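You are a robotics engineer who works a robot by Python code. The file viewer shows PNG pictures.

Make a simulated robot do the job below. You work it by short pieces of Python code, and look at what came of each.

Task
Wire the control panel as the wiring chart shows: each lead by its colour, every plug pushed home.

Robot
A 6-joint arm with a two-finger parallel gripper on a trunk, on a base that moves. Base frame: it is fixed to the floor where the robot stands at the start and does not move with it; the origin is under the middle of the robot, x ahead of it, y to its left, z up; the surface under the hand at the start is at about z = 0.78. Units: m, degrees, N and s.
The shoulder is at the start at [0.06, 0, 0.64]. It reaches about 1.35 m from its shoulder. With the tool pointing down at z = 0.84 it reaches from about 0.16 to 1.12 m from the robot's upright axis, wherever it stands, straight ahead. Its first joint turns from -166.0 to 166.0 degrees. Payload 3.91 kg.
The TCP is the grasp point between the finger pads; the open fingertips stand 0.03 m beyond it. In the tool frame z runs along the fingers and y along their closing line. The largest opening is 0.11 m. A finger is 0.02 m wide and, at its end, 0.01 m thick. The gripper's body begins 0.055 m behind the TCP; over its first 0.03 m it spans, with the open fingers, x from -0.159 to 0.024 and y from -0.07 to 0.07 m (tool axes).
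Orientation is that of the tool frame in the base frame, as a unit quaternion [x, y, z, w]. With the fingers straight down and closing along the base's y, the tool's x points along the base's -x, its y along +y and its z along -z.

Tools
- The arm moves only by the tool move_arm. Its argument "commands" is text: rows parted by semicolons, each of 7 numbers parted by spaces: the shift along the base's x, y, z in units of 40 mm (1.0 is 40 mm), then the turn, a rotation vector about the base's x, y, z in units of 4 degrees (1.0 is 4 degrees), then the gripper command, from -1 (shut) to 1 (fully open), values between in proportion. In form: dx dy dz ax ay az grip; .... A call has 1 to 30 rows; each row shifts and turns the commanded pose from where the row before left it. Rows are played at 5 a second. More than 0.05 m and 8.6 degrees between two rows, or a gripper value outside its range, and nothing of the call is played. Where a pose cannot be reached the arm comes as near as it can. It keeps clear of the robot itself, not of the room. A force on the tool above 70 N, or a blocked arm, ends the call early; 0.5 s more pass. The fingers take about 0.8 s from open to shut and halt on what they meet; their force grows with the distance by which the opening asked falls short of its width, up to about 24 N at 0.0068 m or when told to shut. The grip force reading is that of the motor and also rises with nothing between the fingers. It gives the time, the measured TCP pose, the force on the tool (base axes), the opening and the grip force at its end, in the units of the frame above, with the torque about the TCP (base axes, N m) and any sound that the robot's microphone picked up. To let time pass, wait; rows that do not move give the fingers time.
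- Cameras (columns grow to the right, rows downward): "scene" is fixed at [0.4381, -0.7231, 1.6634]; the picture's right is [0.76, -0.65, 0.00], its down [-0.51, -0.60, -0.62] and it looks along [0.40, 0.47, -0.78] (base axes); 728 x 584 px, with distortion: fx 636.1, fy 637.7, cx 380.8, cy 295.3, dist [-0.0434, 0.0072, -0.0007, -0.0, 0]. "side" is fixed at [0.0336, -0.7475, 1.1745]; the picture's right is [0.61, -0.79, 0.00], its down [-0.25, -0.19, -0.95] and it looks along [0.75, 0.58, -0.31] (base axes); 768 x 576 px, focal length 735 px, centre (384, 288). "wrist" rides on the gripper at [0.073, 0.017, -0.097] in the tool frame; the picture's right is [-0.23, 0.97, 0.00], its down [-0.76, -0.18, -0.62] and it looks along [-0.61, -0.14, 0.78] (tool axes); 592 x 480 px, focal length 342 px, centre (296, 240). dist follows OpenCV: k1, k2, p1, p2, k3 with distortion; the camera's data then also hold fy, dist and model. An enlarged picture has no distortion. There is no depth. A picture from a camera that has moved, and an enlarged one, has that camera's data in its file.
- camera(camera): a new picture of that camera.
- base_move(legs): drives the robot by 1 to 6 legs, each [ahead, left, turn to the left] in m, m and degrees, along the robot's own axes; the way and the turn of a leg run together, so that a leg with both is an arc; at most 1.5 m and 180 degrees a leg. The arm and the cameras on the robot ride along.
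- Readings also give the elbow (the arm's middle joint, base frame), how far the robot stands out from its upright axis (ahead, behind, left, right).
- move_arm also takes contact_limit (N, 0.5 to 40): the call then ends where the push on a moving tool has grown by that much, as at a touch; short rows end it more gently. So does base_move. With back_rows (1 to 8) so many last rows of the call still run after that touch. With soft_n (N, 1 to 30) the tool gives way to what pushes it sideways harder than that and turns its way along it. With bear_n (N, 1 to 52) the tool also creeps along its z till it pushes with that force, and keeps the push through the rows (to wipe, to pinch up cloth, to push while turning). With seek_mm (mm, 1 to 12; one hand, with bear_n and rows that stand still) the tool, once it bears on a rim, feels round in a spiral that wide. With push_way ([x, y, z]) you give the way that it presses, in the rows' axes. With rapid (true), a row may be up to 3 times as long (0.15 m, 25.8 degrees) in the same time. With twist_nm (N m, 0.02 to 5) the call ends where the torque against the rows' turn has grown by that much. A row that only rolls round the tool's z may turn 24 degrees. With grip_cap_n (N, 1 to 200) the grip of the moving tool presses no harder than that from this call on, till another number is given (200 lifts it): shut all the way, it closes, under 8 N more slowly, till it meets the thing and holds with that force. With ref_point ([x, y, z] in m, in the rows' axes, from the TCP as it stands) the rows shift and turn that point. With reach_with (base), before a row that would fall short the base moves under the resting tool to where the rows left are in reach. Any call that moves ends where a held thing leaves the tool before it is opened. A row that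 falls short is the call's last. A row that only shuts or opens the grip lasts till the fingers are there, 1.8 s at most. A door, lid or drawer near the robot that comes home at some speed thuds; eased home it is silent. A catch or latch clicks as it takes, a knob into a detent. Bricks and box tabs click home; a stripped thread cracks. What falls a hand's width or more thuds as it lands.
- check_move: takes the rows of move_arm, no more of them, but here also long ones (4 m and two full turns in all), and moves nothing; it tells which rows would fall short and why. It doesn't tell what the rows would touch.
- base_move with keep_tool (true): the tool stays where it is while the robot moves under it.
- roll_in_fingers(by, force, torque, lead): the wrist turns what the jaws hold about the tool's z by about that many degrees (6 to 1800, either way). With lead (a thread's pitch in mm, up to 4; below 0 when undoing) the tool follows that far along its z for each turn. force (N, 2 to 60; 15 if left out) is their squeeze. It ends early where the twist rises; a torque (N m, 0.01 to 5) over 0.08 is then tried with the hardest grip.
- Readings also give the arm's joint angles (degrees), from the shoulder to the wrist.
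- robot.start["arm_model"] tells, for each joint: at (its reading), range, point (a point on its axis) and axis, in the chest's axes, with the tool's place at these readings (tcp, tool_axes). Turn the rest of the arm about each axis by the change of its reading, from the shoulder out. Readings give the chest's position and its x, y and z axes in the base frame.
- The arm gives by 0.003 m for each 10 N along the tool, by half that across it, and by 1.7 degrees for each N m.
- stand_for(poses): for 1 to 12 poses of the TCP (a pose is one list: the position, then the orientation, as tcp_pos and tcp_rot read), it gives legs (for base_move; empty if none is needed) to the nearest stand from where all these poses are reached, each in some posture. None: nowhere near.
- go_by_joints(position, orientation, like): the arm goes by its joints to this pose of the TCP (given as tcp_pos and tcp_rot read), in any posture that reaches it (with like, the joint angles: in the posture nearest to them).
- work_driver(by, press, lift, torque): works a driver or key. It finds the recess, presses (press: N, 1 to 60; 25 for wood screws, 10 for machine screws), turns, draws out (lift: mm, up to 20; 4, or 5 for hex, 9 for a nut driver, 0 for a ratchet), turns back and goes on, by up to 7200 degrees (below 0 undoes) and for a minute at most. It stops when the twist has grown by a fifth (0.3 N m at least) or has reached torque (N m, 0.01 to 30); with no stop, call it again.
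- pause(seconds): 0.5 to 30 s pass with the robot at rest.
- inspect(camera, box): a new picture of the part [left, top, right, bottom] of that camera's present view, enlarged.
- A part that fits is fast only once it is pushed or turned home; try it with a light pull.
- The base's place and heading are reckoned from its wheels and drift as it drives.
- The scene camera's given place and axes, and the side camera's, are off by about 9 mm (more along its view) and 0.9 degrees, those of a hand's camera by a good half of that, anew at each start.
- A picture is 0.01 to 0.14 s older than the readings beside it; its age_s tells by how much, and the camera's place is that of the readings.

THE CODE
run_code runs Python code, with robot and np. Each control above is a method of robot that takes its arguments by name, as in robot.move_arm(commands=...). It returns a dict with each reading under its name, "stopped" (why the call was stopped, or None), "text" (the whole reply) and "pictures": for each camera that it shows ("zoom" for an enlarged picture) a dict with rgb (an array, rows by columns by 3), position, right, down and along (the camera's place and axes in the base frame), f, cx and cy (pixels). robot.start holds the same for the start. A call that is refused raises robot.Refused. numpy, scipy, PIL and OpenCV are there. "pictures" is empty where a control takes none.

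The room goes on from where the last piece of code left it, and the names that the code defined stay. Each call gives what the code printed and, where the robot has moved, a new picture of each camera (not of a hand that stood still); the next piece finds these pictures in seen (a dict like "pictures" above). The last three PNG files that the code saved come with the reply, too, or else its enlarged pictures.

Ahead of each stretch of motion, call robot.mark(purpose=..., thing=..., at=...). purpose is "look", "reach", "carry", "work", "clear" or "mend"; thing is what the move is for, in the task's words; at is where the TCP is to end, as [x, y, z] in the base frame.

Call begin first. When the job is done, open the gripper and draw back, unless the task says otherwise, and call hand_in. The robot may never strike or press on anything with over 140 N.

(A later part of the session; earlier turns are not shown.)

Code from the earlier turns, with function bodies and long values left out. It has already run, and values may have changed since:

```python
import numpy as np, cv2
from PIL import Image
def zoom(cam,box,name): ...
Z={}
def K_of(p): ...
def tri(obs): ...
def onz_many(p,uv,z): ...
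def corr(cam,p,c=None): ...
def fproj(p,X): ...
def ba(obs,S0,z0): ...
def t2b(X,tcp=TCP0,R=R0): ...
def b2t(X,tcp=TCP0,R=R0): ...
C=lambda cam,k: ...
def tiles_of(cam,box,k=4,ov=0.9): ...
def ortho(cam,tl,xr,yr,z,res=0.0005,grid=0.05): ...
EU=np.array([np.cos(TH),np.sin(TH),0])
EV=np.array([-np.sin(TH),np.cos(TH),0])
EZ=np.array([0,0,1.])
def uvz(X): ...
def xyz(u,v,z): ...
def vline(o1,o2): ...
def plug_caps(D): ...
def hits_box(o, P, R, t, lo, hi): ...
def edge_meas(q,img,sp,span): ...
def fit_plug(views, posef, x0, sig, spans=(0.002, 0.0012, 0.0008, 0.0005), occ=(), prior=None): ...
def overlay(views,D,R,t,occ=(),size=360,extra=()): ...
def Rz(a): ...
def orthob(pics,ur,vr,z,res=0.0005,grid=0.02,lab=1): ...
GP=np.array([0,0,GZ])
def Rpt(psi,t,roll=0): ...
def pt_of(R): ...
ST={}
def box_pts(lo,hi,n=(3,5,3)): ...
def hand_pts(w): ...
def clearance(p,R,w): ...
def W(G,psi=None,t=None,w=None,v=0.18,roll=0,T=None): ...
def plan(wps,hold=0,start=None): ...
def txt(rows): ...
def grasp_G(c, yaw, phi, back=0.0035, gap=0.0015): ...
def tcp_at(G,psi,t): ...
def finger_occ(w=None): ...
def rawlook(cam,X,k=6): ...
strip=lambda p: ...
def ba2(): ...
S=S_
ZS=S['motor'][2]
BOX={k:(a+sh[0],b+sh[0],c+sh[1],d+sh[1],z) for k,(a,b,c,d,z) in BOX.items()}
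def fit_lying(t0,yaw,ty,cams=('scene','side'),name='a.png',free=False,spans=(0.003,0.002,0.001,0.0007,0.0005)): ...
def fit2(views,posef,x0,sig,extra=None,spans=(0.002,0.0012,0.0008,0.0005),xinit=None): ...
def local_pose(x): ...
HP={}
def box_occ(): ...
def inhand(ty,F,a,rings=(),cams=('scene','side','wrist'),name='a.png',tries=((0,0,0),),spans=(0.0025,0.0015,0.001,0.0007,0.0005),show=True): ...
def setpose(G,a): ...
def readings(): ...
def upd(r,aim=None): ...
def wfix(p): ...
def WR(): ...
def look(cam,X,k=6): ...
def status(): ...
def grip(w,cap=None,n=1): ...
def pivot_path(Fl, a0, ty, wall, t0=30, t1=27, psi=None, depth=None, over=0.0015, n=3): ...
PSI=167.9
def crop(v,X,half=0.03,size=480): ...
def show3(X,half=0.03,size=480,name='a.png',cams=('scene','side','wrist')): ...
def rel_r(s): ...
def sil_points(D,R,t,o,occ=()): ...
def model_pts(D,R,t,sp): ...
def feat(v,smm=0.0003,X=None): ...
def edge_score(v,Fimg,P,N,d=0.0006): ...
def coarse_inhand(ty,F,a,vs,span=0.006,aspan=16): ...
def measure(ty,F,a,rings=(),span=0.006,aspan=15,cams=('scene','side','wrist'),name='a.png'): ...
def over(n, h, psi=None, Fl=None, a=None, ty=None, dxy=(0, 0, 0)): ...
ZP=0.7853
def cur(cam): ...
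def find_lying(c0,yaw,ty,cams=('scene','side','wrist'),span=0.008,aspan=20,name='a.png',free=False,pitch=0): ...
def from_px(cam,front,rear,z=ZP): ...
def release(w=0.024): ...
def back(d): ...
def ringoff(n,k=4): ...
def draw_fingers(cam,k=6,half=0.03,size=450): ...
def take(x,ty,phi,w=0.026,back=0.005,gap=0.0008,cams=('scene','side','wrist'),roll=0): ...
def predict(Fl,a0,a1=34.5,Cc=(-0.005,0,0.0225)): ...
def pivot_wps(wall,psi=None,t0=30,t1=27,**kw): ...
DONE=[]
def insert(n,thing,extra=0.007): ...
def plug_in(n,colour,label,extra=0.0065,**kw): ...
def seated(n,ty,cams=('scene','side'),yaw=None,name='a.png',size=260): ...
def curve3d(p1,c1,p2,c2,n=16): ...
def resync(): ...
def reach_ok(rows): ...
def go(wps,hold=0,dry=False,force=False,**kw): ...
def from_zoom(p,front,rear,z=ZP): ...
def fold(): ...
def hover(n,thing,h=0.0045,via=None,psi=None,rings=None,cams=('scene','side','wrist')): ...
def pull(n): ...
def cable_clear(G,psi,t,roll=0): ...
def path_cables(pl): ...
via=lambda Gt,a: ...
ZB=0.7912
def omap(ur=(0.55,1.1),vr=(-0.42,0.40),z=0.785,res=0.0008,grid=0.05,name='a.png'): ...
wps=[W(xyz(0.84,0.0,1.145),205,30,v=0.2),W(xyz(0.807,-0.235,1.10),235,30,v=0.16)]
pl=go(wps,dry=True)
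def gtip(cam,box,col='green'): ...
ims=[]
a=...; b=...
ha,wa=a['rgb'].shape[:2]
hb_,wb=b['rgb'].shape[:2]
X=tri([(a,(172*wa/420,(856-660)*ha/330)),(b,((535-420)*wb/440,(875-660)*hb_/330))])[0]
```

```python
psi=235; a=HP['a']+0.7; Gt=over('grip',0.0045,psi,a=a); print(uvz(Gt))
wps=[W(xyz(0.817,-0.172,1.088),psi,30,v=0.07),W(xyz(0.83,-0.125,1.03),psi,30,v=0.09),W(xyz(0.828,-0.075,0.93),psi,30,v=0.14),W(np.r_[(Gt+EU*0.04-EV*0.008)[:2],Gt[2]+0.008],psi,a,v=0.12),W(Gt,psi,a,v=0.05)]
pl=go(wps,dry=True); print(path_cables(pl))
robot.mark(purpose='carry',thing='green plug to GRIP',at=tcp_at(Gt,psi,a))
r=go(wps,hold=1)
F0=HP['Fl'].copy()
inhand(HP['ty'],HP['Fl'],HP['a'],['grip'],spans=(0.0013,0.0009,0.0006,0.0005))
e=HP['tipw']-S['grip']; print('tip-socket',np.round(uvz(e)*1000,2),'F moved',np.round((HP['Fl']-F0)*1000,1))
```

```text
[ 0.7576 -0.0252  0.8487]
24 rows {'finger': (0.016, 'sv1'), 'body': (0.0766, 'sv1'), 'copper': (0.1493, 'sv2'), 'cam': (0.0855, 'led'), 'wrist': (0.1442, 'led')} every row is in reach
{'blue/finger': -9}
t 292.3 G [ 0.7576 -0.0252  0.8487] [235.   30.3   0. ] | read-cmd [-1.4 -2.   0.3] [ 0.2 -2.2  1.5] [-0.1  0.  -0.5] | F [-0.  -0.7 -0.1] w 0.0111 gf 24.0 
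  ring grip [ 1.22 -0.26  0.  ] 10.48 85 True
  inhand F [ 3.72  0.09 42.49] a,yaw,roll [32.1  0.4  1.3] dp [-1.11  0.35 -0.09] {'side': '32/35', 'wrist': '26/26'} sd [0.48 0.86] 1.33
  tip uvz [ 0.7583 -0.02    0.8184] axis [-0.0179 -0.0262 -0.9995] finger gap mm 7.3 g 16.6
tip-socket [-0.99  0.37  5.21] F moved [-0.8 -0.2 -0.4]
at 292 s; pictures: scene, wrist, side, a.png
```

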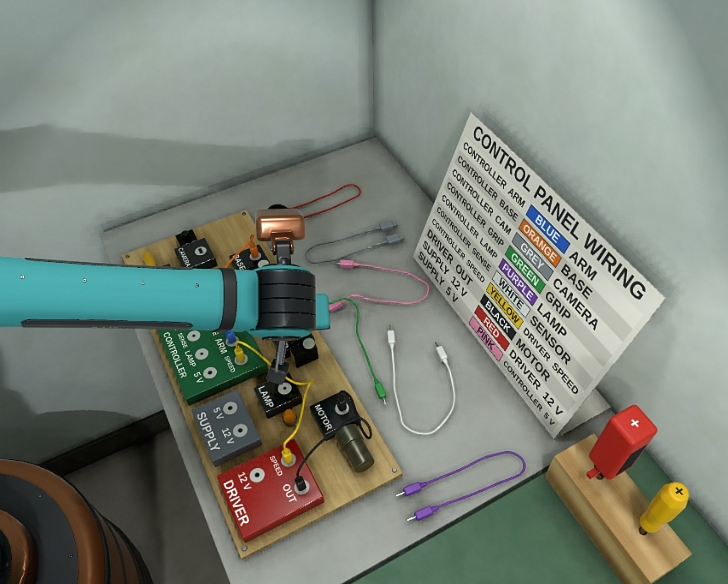

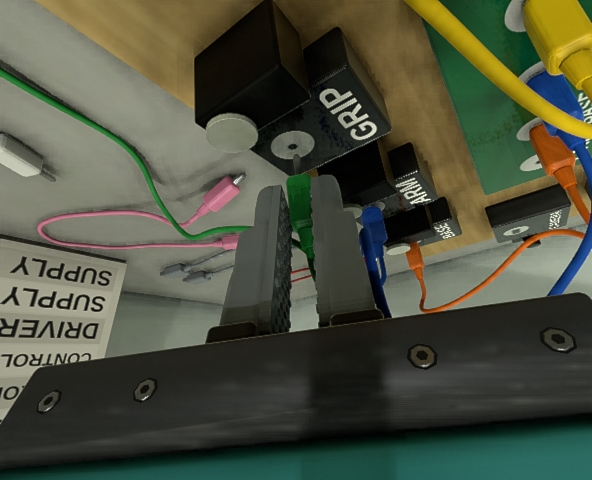

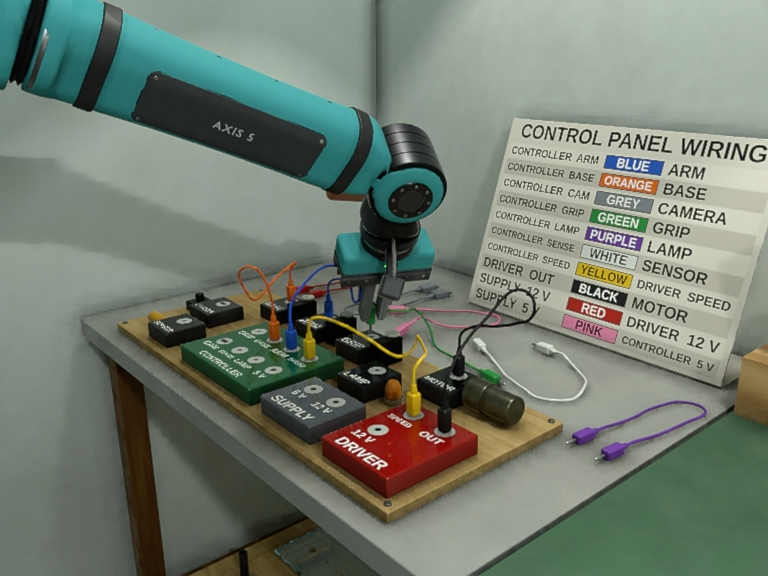

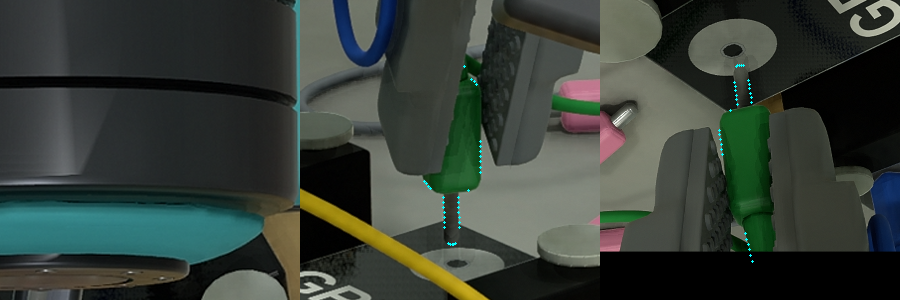

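```python
r=insert('grip','green plug into GRIP',0.0065); print(r['text'][-200:] if False else '',DONE)
```

```text
t 295.0 G [ 0.7586 -0.0255  0.8236] [235.   30.3   0. ] | read-cmd [-1.8 -3.8  7.2] [-1.8 -4.6  7.6] [-0.2  0.5 -0.3] | F [ 0.7 -1.4 17.3] w 0.0111 gf 24.0 
    heard: snap
t 296.3 G [ 0.7586 -0.0255  0.8331] [235.   30.3   0. ] | read-cmd [-1.4 -2.6 -0.5] [-0.5 -3.5 -1.6] [-0.2 -0.4 -0.3] | F [ 0.2 -3.  -4.6] w 0.0111 gf 24.3 
HOLDS grip
 ['drvout', 'motor', 'cspeed', 'drvspeed', 'base', 'cbase', 'arm', 'carm', 'grip']
at 296 s; pictures: scene, wrist, side, b.png
```

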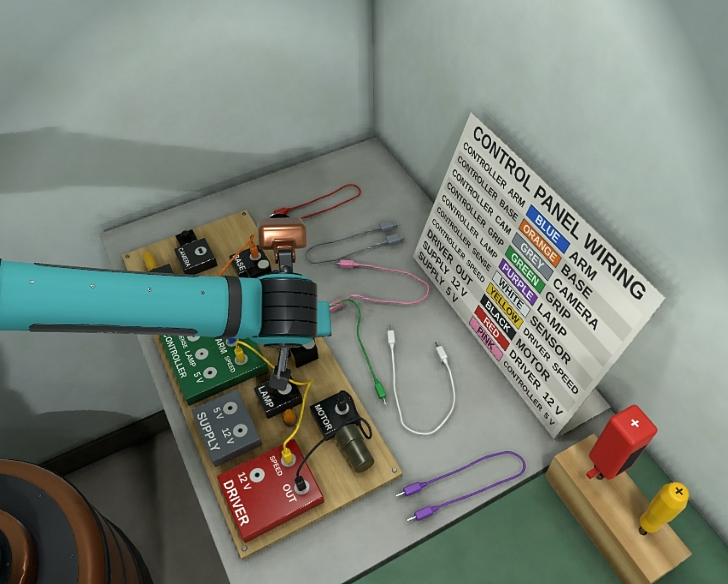

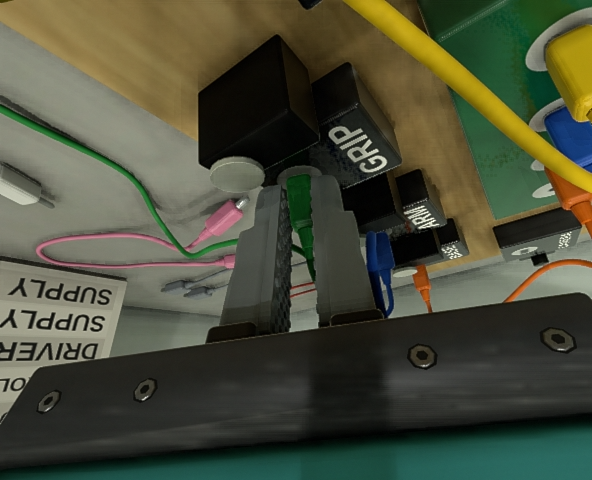

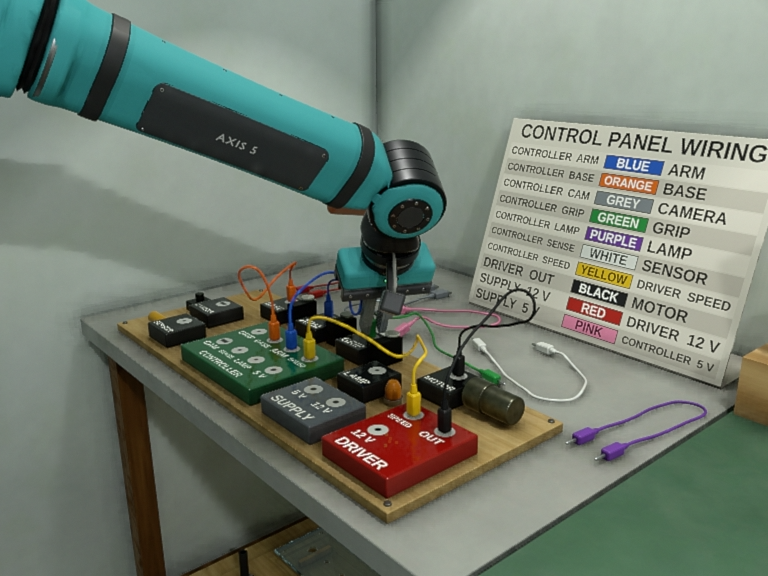

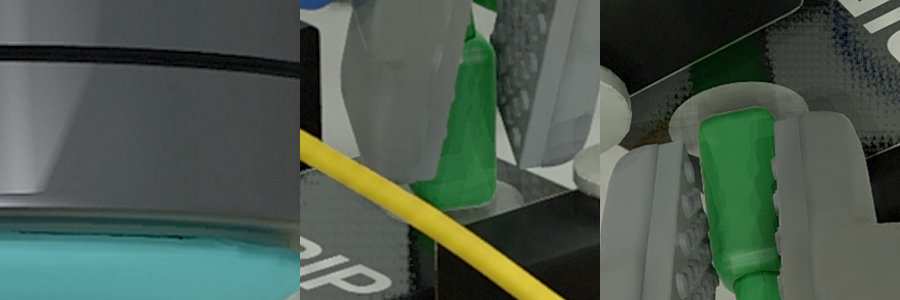

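```python
c0,yaw=from_px('scene',(383,398),(378,383)); print(uvz(c0),yaw)
x=find_lying(c0,yaw,'thin',cams=('scene','side'),free=True)
Gk=grasp_G(x[:3],x[3],10,back=0.005,gap=0.001)
for ph in (0,5,10,15):
    Gk=grasp_G(x[:3],x[3],ph,back=0.005,gap=0.001); R=Rpt(x[3],-ph)
    print(ph,uvz(Gk),clearance(Gk-R@GP,R,0.022),cable_clear(Gk,x[3],-ph))
```

```text
[ 0.833  -0.1668  0.7853] 245.52986794717287
plug uvz [ 0.832  -0.1679  0.7855] yaw,pitch,roll [247.6  -1.5  -2.6] {'scene': '62/70', 'side': '27/28'}
0 [ 0.8328 -0.163   0.7855] {'finger': (0.0012, 'table'), 'body': (0.0526, 'motor'), 'copper': (0.0499, 'sv1'), 'cam': (0.0751, 'can'), 'wrist': (0.1286, 'can')} {'black/body': 10}
5 [ 0.8328 -0.163   0.7863] {'finger': (0.0012, 'table'), 'body': (0.0552, 'motor'), 'copper': (0.0474, 'sv1'), 'cam': (0.083, 'can'), 'wrist': (0.1271, 'sv1')} {}
10 [ 0.8328 -0.163   0.7872] {'finger': (0.0012, 'table'), 'body': (0.0534, 'sv1'), 'copper': (0.0422, 'grip'), 'cam': (0.0899, 'can'), 'wrist': (0.1206, 'sv1')} {}
15 [ 0.8328 -0.163   0.7879] {'finger': (0.0012, 'table'), 'body': (0.0467, 'sv1'), 'copper': (0.0359, 'grip'), 'cam': (0.0959, 'can'), 'wrist': (0.114, 'sv1')} {}
at 296 s; pictures: a.png
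```

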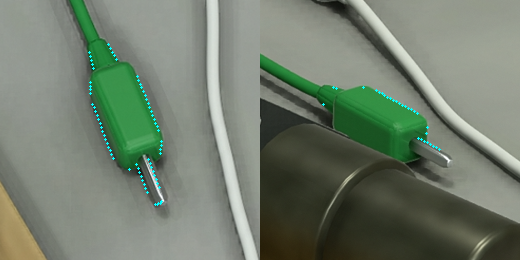

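```python
Gk=grasp_G(x[:3],x[3],8,back=0.005,gap=0.001)
robot.mark(purpose='clear',thing='green plug in GRIP',at=tcp_at(back(0.04),*ST['a'][:2]))
release(0.021)
Gb=back(0.04)
wps=[W(Gb,v=0.09),W(xyz(0.80,-0.10,0.885),241,14,v=0.12),W(Gk+EZ*0.035,x[3],-8,w=0.019,v=0.12)]
pl=go(wps,dry=True); print(path_cables(pl))
robot.mark(purpose='reach',thing='green lead, second plug',at=tcp_at(Gk,x[3],-8))
r=go(wps,hold=1)
x0=x.copy()
x=find_lying(x0[:3],x0[3],'thin',cams=('side','wrist'),span=0.005,aspan=10)
Z['w']=zoom('wrist',[150,60,450,303],'b.png')
```

```text
t 297.2 G [ 0.7586 -0.0255  0.8321] [235.   30.3   0. ] | read-cmd [-0.8 -1.4 -0.3] [-1.5 -2.8  0.2] [-0.1 -0.5 -0.4] | F [-0.5  0.2  0.1] w 0.0209 gf 0.1 
12 rows {'finger': (0.008, 'sv1'), 'body': (0.0675, 'sv1'), 'copper': (0.0649, 'sv2'), 'cam': (0.0758, 'led'), 'wrist': (0.1344, 'led')} every row is in reach
{'blue/finger': 4}
t 300.5 G [ 0.8328 -0.163   0.8218] [247.6  -8.    0. ] | read-cmd [-1.4 -1.6 -1.2] [-0.5 -2.6  1.1] [ 0.  -0.1 -0.5] | F [-0.4 -0.8 -0.1] w 0.0191 gf 0.1 
plug uvz [ 0.8334 -0.1675  0.7854] yaw,pitch,roll [249.7  -0.    0. ] {'side': '3/24', 'wrist': '70/72'}
at 301 s; pictures: scene, wrist, side, a.png, b.png
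```

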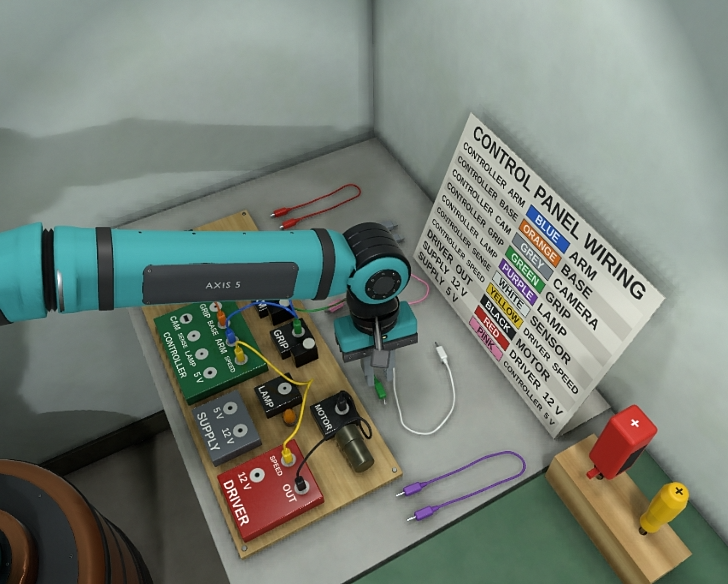

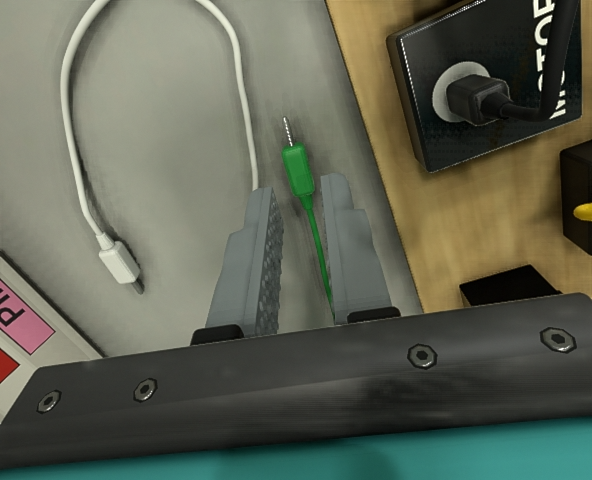

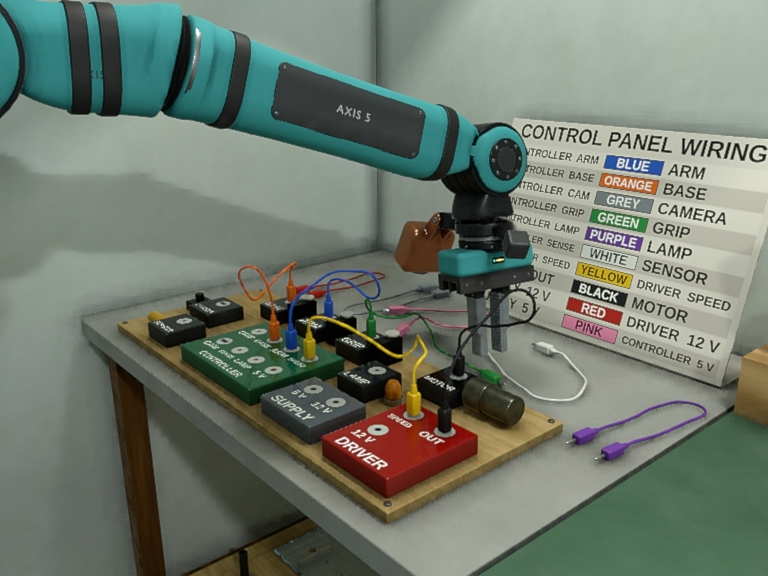

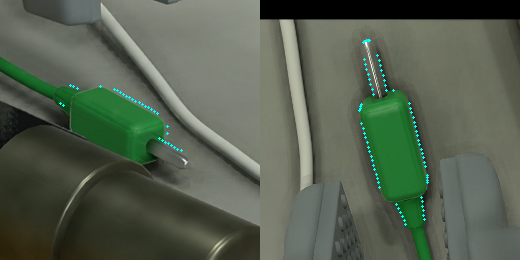

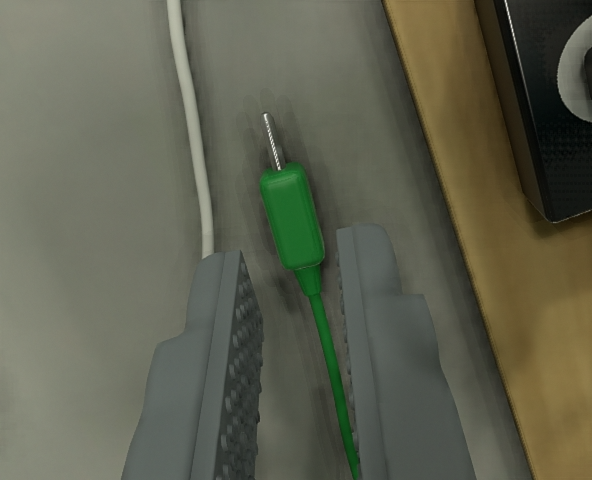

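```python
xm=(2*x+x0)/3; xm[2]=ZP
take(xm,'thin',8,w=0.0159,gap=0.001)
wall=xyz(0.795,-0.112,ZB)
pw_,pv,h=pivot_wps(wall,t0=28,t1=26,depth=0.006)
print([ (uvz(q['G']).round(4).tolist(),q['t']) for q in pw_])
wps=[W(ST['G']+EZ*0.02,None,0,v=0.08),W(xyz(0.835,-0.14,0.835),208,14,v=0.12),W(pv[0][0]-h*0.008+EZ*0.024,PSI,28,v=0.12)]+pw_
pl=go(wps,dry=True); print(path_cables(pl))
```

```text
t 301.8 G [ 0.8337 -0.1627  0.7866] [249.  -8.   0.] | read-cmd [-1.2 -2.1  0.7] [-0.9 -2.6  0. ] [-0.2 -0.2 -0.4] | F [ 0.5 -0.3  0.5] w 0.016 gf 0.1 
t 302.7 G [ 0.8337 -0.1627  0.7866] [249.  -8.   0.] | read-cmd [-0.9 -1.3  1. ] [-2.  -2.1  0.9] [-0.1 -0.1 -0.5] | F [-0.  -0.3  0.7] w 0.0115 gf 9.4 
  expected F [17.1  0.  29. ]
  inhand F [16.82  0.15 28.74] a,yaw,roll [82.1  0.   0.6] dp [-1.27  0.51 -0.1 ] {'scene': '48/49', 'side': '17/17', 'wrist': '35/36'} sd [0.27 0.61] 0.72
  tip uvz [ 0.8276 -0.1923  0.7854] axis [-0.1524 -0.9883  0.002 ] finger gap mm 6.6 g 17.1
[([0.8234, -0.1119, 0.8031], 28), ([0.8194, -0.1119, 0.8031], 28), ([0.8123, -0.1119, 0.8095], np.float64(27.333333333333332)), ([0.8036, -0.112, 0.8136], np.float64(26.666666666666668)), ([0.794, -0.112, 0.815], np.float64(26.0))]
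26 rows {'finger': (0.0124, 'table'), 'body': (0.0327, 'sv1'), 'copper': (0.0531, 'sv1'), 'cam': (0.0478, 'sv1'), 'wrist': (0.1008, 'sv1')} every row is in reach
{'blue/body': -2, 'black/body': 2, 'yellow/cam': 0}
at 303 s; pictures: scene, wrist, side, a.png
```

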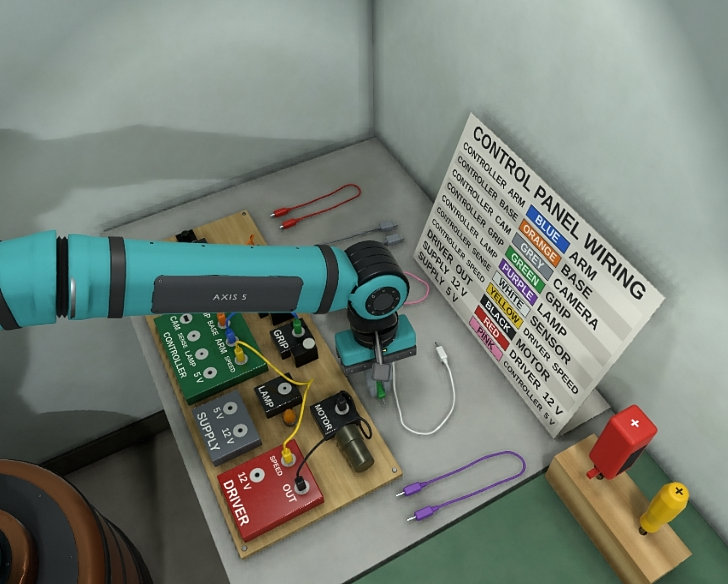

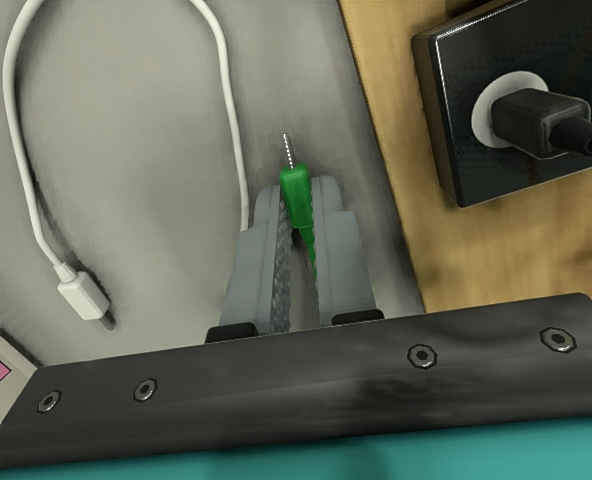

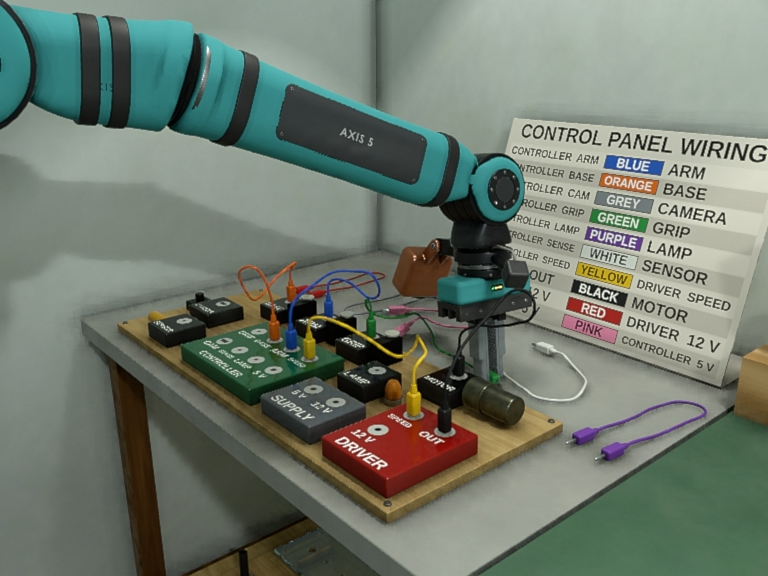

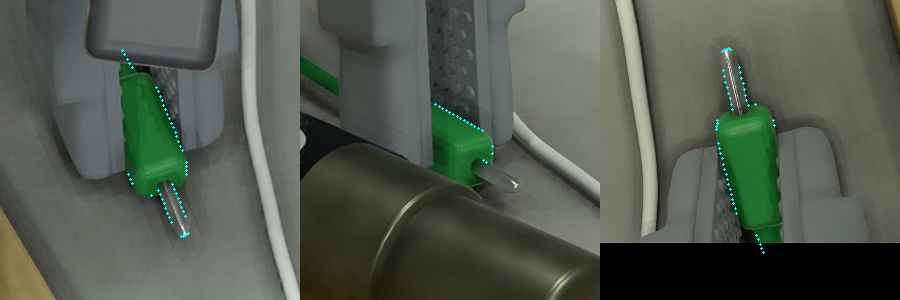

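```python
fold()
robot.mark(purpose='carry',thing='green plug, tipped upright at the board edge',at=tcp_at(pw_[-1]['G'],PSI,26))
r=go(wps)
Fp,ap=predict(HP['Fl'],HP['a'],33); measure('thin',Fp,ap,[],span=0.004,aspan=10)
for psi in range(60,330,15):
    G=over('cgrip',0.0045,psi); G2=G-EZ*0.022; R=Rpt(psi,HP['a'])
    cl=clearance(G2-R@GP,R,0.021)
    print(psi,cable_clear(G,psi,HP['a']),cable_clear(G2,psi,HP['a']),{k:v for k,v in cl.items() if v[0]<0.02})
```

```text
t 308.3 G [ 0.794 -0.112  0.815] [167.9  26.    0. ] | read-cmd [ 0.6 -2.4  1.7] [ 1.6 -3.   1. ] [-0.1 -0.1 -0.4] | F [ 2.7 -0.2 -1.1] w 0.0116 gf 7.0 
  coarse [((29.5), (3.4), (44.7), 35.5), ((28.6), (3.4), (44.7), 33.0), ((26.8), (4.1), (44.0), 38.0)]
  inhand F [ 3.64 -0.11 43.94] a,yaw,roll [34.7  0.2  0.4] dp [ 0.1  -0.33  0.28] {'scene': '8/8', 'side': '21/21', 'wrist': '20/22'} sd [0.65 0.74] 0.43
  tip uvz [ 0.797  -0.1124  0.7836] axis [-0.1516  0.0028 -0.9884] finger gap mm 7.8 g 17.5
60 {'orange/finger': -9} {'orange/finger': -8, 'orange/body': 1} {'finger': (0.0038, 'ctl')}
75 {'orange/finger': -9} {'orange/finger': -5} {'finger': (0.0038, 'ctl')}
90 {'orange/finger': -9} {'orange/finger': -1} {'finger': (0.0038, 'ctl')}
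105 {'orange/finger': -8} {'orange/finger': 4} {'finger': (0.0038, 'ctl')}
120 {'orange/finger': -5} {'orange/finger': 7} {'finger': (0.0038, 'ctl')}
135 {'orange/finger': -3} {'orange/finger': 10} {'finger': (0.0038, 'ctl')}
150 {'orange/finger': -2} {'orange/finger': 11, 'orange/body': 6} {'finger': (0.0038, 'ctl')}
165 {'orange/finger': 0} {'orange/body': 3} {'finger': (0.0038, 'ctl')}
180 {'orange/finger': 1} {'orange/body': 0} {'finger': (0.0038, 'ctl')}
195 {'orange/finger': 3} {'orange/finger': 9, 'orange/body': -1} {'finger': (0.0038, 'ctl')}
210 {'orange/finger': 0} {'orange/finger': 4, 'orange/body': -1} {'finger': (0.0038, 'ctl')}
225 {'orange/finger': -7} {'orange/finger': -4, 'orange/body': -3, 'blue/body': -1} {'finger': (0.0038, 'ctl')}
240 {'orange/finger': -10, 'blue/body': 6} {'orange/finger': -10, 'orange/body': -2, 'blue/body': -6} {'finger': (0.0038, 'ctl')}
255 {'orange/finger': -10} {'orange/finger': -9, 'orange/body': -1, 'blue/body': 5} {'finger': (0.0038, 'ctl')}
270 {'orange/finger': -9} {'orange/finger': -9, 'orange/body': 2, 'yellow/cam': 0, 'blue/body': 8, 'blue/wrist': 1} {'finger': (0.0038, 'ctl')}
285 {'orange/finger': -7, 'blue/cam': 0} {'orange/finger': -8, 'orange/body': 7, 'yellow/cam': 10, 'blue/body': 5, 'blue/cam': 4, 'blue/stalk': 6, 'blue/wrist': 1} {'finger': (0.0038, 'ctl')}
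300 {'orange/finger': 0, 'blue/cam': -15} {'orange/finger': 0, 'blue/body': -2, 'blue/cam': -12, 'blue/stalk': -3, 'blue/wrist': 1} {'finger': (0.0038, 'ctl')}
315 {'orange/finger': 0, 'blue/body': 8} {'orange/finger': 6, 'blue/body': -8, 'blue/cam': -4, 'blue/wrist': 11} {'finger': (0.0038, 'ctl')}
at 308 s; pictures: scene, wrist, side, a.png
```

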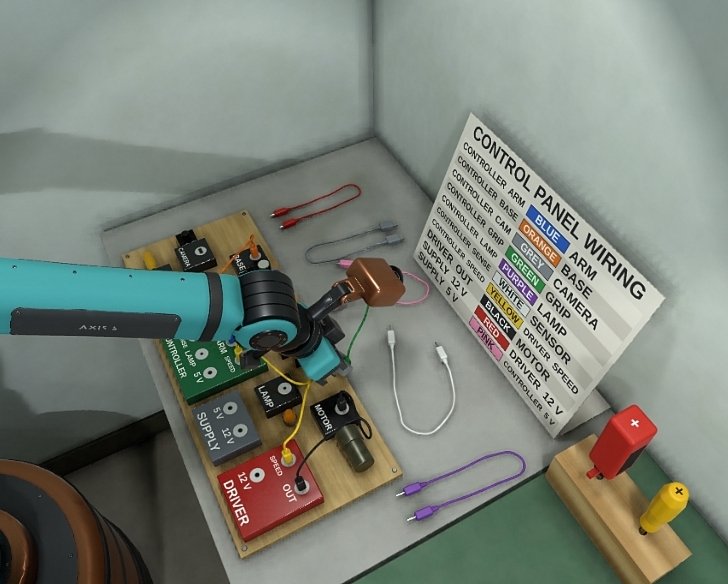

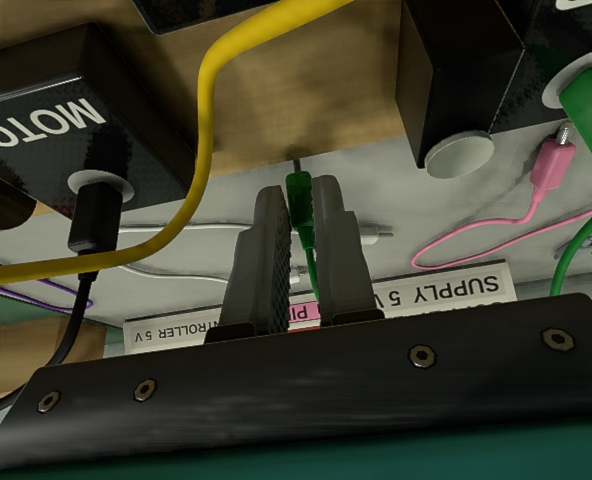

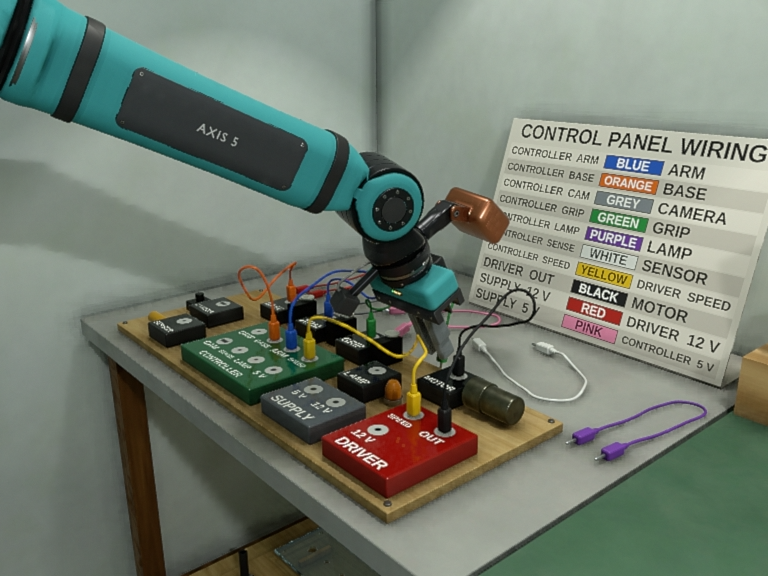

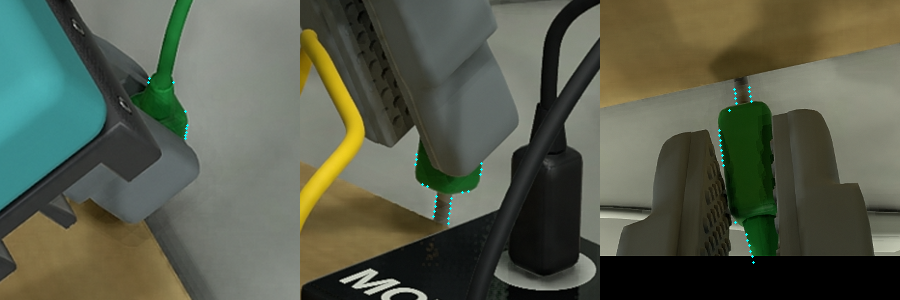

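```python
via=lambda Gt,a:[W(xyz(0.80,-0.10,0.93),PSI,a,v=0.14),W(xyz(0.735,0.02,0.96),PSI,a,v=0.16),W(xyz(0.682,0.087,0.905),PSI,a,v=0.12),W(Gt+EU*0.008+EZ*0.012,PSI,a,v=0.08)]
e=hover('cgrip','green plug to CONTROLLER GRIP',via=via,psi=PSI)
```

```text
t 314.0 G [0.649  0.0941 0.8485] [167.9  35.4   0. ] | read-cmd [ 0.2 -0.2  0.1] [-0.2 -2.2  1. ] [-0.1 -0.4 -0.4] | F [ 0.4 -0.7 -0.2] w 0.011 gf 23.5 
  ring cgrip [1.49 0.16 0.  ] 10.66 85 True
  inhand F [ 4.79  0.03 43.17] a,yaw,roll [35.   0.3 -1.4] dp [-0.42 -0.25 -0.62] {'scene': '28/32', 'side': '32/33', 'wrist': '23/26'} sd [0.28 0.61] 0.19
  tip uvz [0.6552 0.094  0.817 ] axis [ 0.0079  0.0057 -1.    ] finger gap mm 7.8 g 17.5
tip-socket [-1.7  -0.04  3.83] F moved [ 1.2  0.1 -0.8]
at 314 s; pictures: scene, wrist, side, a.png
```

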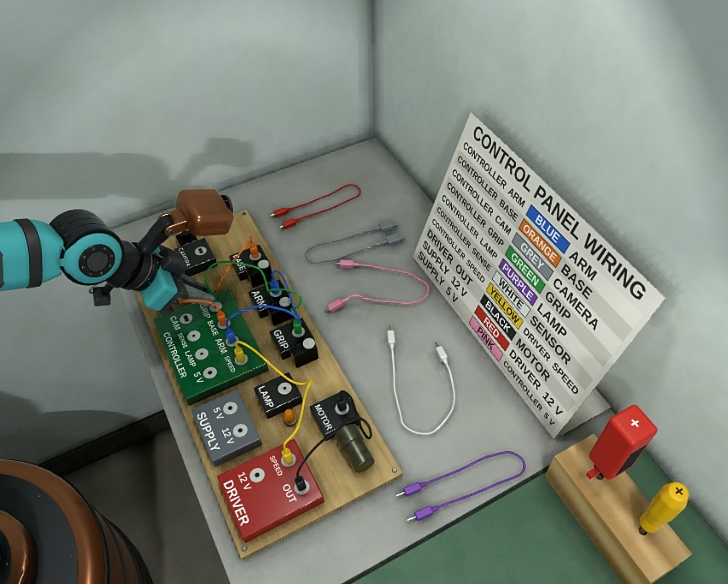

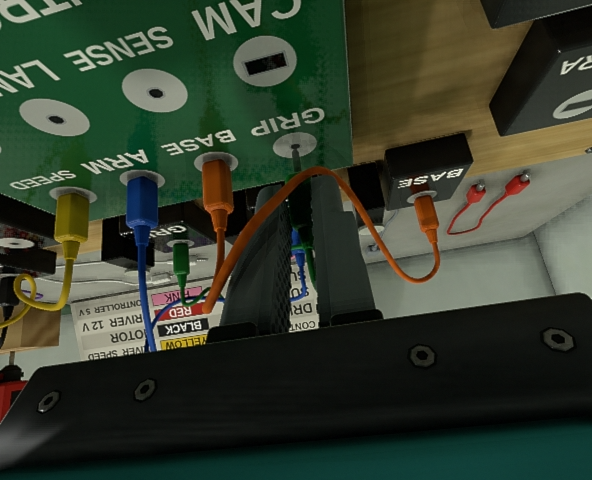

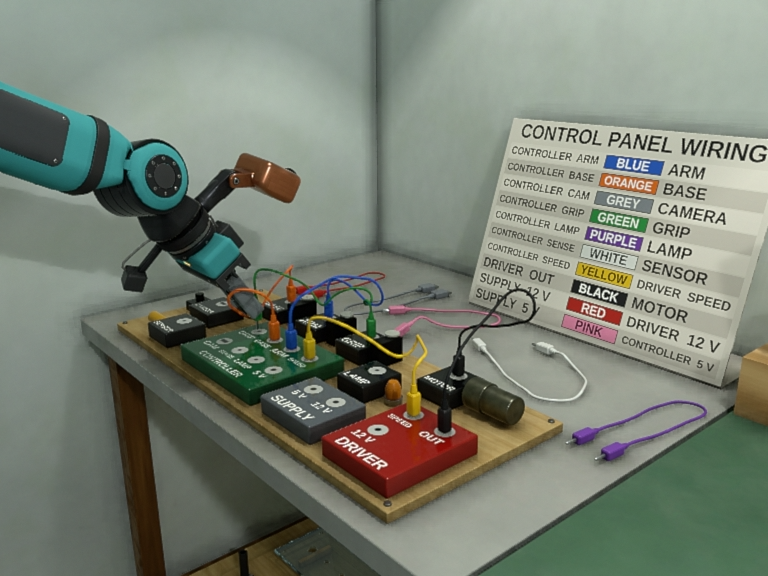

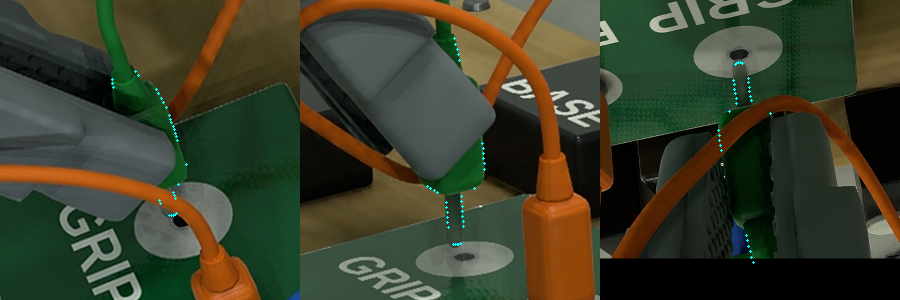

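```python
r=insert('cgrip','green plug into CONTROLLER GRIP',0.0062); print(DONE)
```

```text
t 316.6 G [0.6507 0.0942 0.825 ] [167.9  35.4   0. ] | read-cmd [ 0.7 -2.   7.3] [ 0.6 -2.   5.9] [ 0.2  0.3 -0.7] | F [-0.   4.2 14.6] w 0.011 gf 24.5 
    heard: snap
t 317.9 G [0.6507 0.0942 0.8333] [167.9  35.4   0. ] | read-cmd [-0.2 -1.3 -1.3] [ 0.9 -2.1 -2.2] [ 0.2 -0.4 -0.6] | F [ 0.8  5.  -3.7] w 0.011 gf 23.3 
HOLDS cgrip
['drvout', 'motor', 'cspeed', 'drvspeed', 'base', 'cbase', 'arm', 'carm', 'grip', 'cgrip']
at 318 s; pictures: scene, wrist, side, b.png
```

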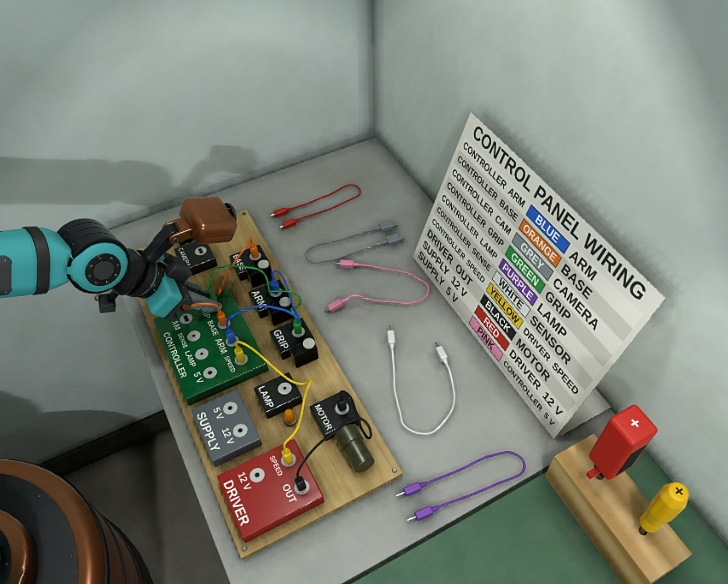

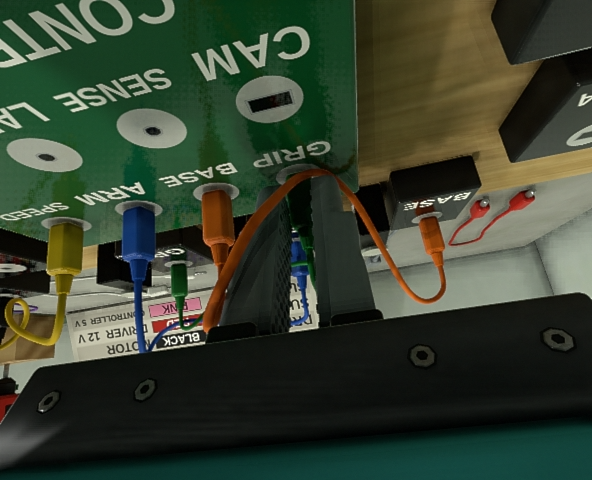

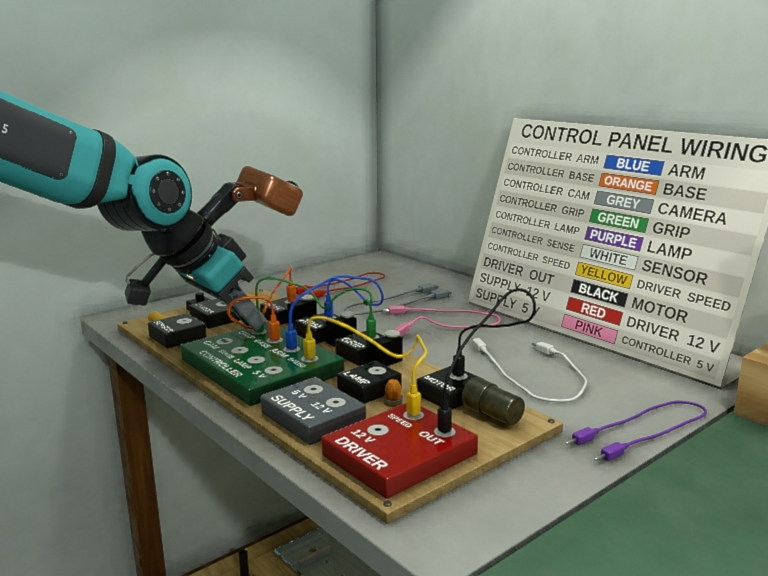

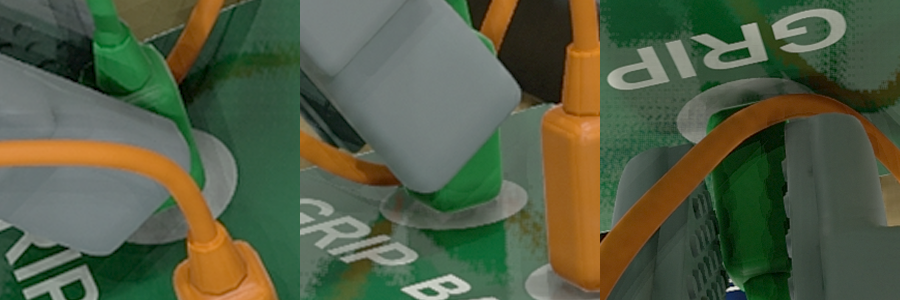

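```python
Z['slot']=look('wrist',S['ccam'],5); Image.fromarray(orthob([Z['slot']],(uvz(S['ccam'])[0]-0.015,uvz(S['ccam'])[0]+0.015),(uvz(S['ccam'])[1]-0.015,uvz(S['ccam'])[1]+0.015),ZS,res=0.00006,grid=0.005)).save('b.png')
print(uvz(S['ccam']))
x0=find_lying(xyz(0.796,-0.330,ZP),162,'thin',cams=('scene','side'))
Gk=grasp_G(x0[:3],x0[3],10,back=0.005,gap=0.001); R=Rpt(x0[3],-10)
print(uvz(Gk),clearance(Gk-R@GP,R,0.022),cable_clear(Gk,x0[3],-10))
```

```text
[0.6049 0.0938 0.8132]
plug uvz [ 0.7963 -0.3304  0.7853] yaw,pitch,roll [162.4  -0.   -0. ] {'scene': '63/70', 'side': '59/65'}
[ 0.8013 -0.3308  0.7869] {'finger': (0.001, 'table'), 'body': (0.0534, 'can'), 'copper': (0.0088, 'holder'), 'cam': (0.0881, 'can'), 'wrist': (0.066, 'holder')} {'black/cam': -3, 'black/stalk': 11}
at 318 s; pictures: b.png, a.png
```

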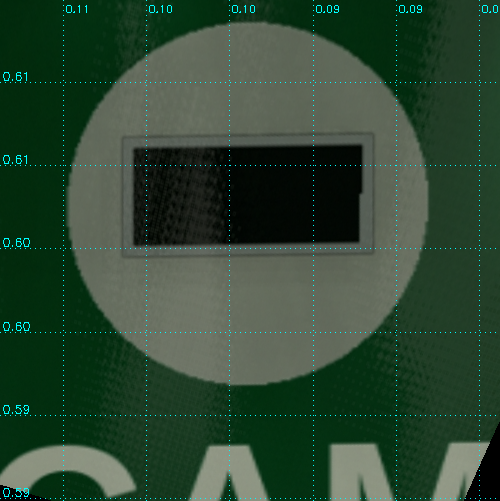

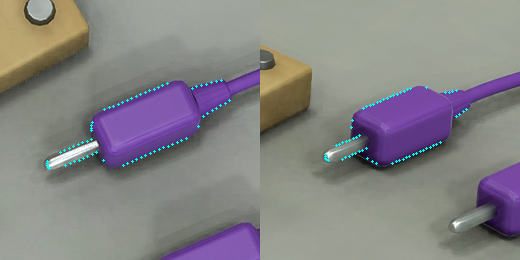

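```python
Z['s2']=zoom('scene',[500,380,700,540],'a.png')
Z['d2']=zoom('side',[640,320,768,440],'b.png')
```

```text
at 318 s; pictures: a.png, b.png
```

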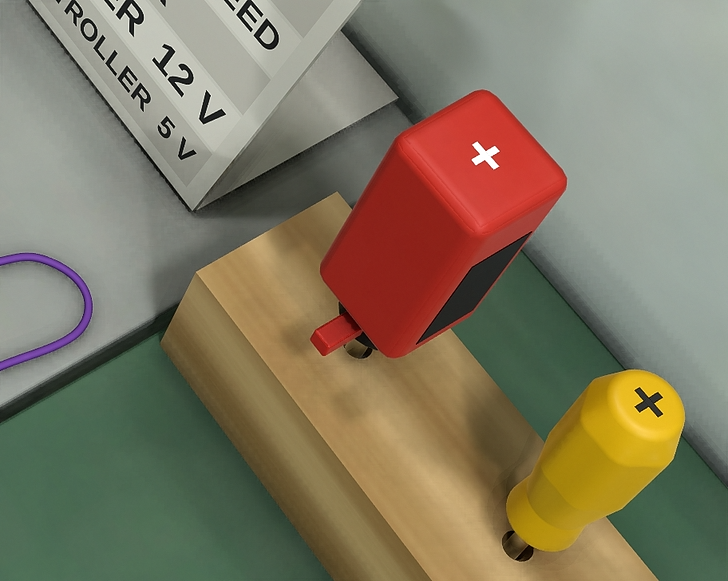

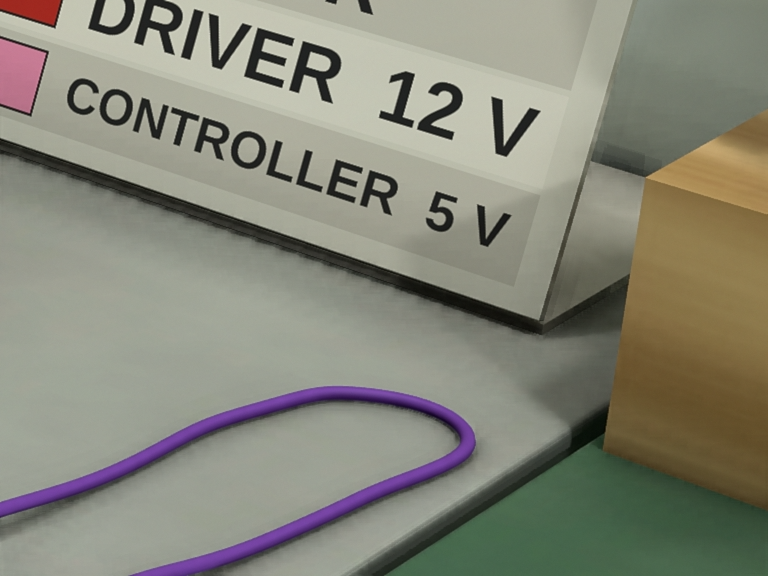

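```python
s2,d2=C('scene','s2'),C('side','d2')
print(uvz(tri([(s2,(198,272)),(d2,(645,178))])[0]),uvz(tri([(s2,(161,343)),(d2,(604,450))])[0]))
for ph in (10,15):
    Gk=grasp_G(x0[:3],x0[3],ph,back=0.005,gap=0.001); R=Rpt(x0[3],-ph)
    Q=uvz(hand_pts(0.022)['copper']@R.T+Gk-R@GP); print(ph,Q.min(0),Q.max(0),cable_clear(Gk,x0[3],-ph))
Gk=grasp_G(x0[:3],x0[3],10,back=0.005,gap=0.001)
Gb=back(0.045)
wps=[W(Gb,w=0.021,v=0.09),W(xyz(0.63,0.08,0.96),PSI,25,v=0.16),W(xyz(0.76,-0.20,0.99),165,5,v=0.25),W(xyz(0.815,-0.33,0.93),x0[3],-8,v=0.2),W(Gk+EZ*0.035,x0[3],-10,w=0.022,v=0.15)]
pl=go(wps,dry=True); print(path_cables(pl))
```

```text
[ 0.9766 -0.4041  0.8488] [ 0.9769 -0.4038  0.7791]
10 [ 0.9249 -0.3765  0.8379] [ 0.9779 -0.2926  0.9123] {'black/cam': -3, 'black/stalk': 11}
15 [ 0.9344 -0.3769  0.8244] [ 0.9829 -0.2935  0.8991] {'black/cam': -3}
28 rows {'finger': (0.0132, 'ctl'), 'body': (0.0743, 'ctl'), 'copper': (0.0088, 'holder'), 'cam': (0.0814, 'ctl'), 'wrist': (0.0827, 'holder')} every row is in reach
{'orange/finger': -3, 'orange/body': 10, 'black/cam': 9}
at 318 s; pictures: scene, wrist, side
```

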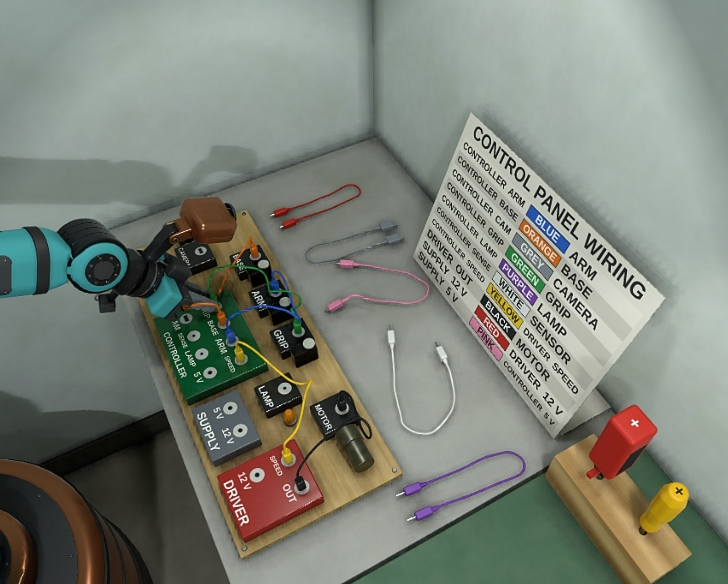

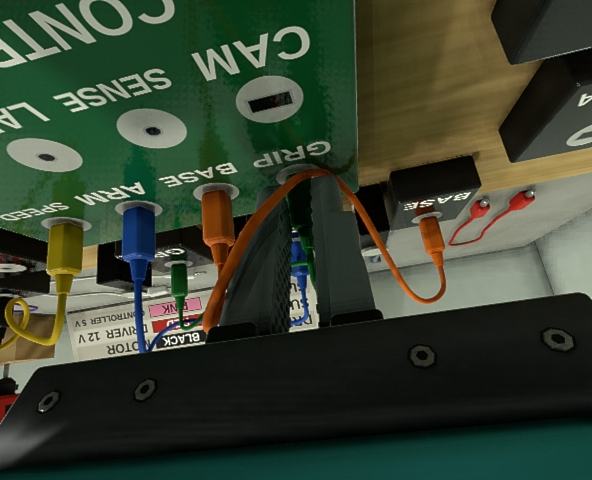

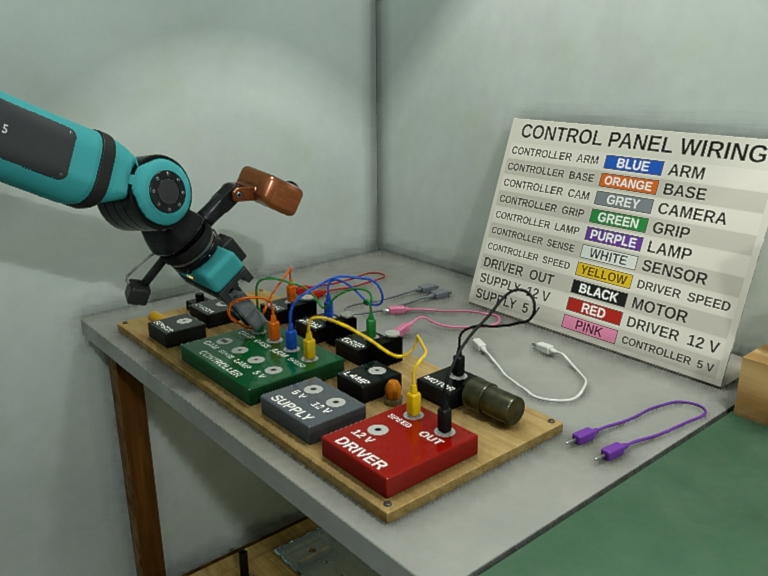

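```python
BOX['holder']=(0.972,1.118,-0.7,-0.398,0.95)
robot.mark(purpose='clear',thing='green plug in CONTROLLER GRIP',at=tcp_at(back(0.045),*ST['a'][:2]))
release(0.021)
wps[0]=W(back(0.045),w=0.021,v=0.09)
robot.mark(purpose='reach',thing='purple lead, first plug',at=tcp_at(Gk,x0[3],-10))
r=go(wps,hold=1)
x=find_lying(x0[:3],x0[3],'thin',cams=('wrist',),span=0.005,aspan=8)
Z['s1']=zoom('scene',[140,220,330,400],'b.png')
Z['d1']=zoom('side',[210,240,450,420],'c.png')
```

```text
t 318.6 G [0.6507 0.0942 0.8323] [167.9  35.4   0. ] | read-cmd [ 0.9 -2.3 -1.1] [ 0.5 -2.8  1.2] [ 0.3  0.  -0.4] | F [-0.6  0.9  0.5] w 0.0211 gf 0.5 
t 325.6 G [ 0.8013 -0.3308  0.8219] [162.4 -10.    0. ] | read-cmd [ 1.2 -3.2 -0.7] [ 0.2 -3.6  0.2] [-0.3 -0.  -0.4] | F [0.7 0.5 1. ] w 0.021 gf 0.0 
plug uvz [ 0.7964 -0.3298  0.7853] yaw,pitch,roll [162.3  -0.   -0. ] {'wrist': '67/72'}
at 326 s; pictures: scene, wrist, side, a.png, b.png, c.png
```

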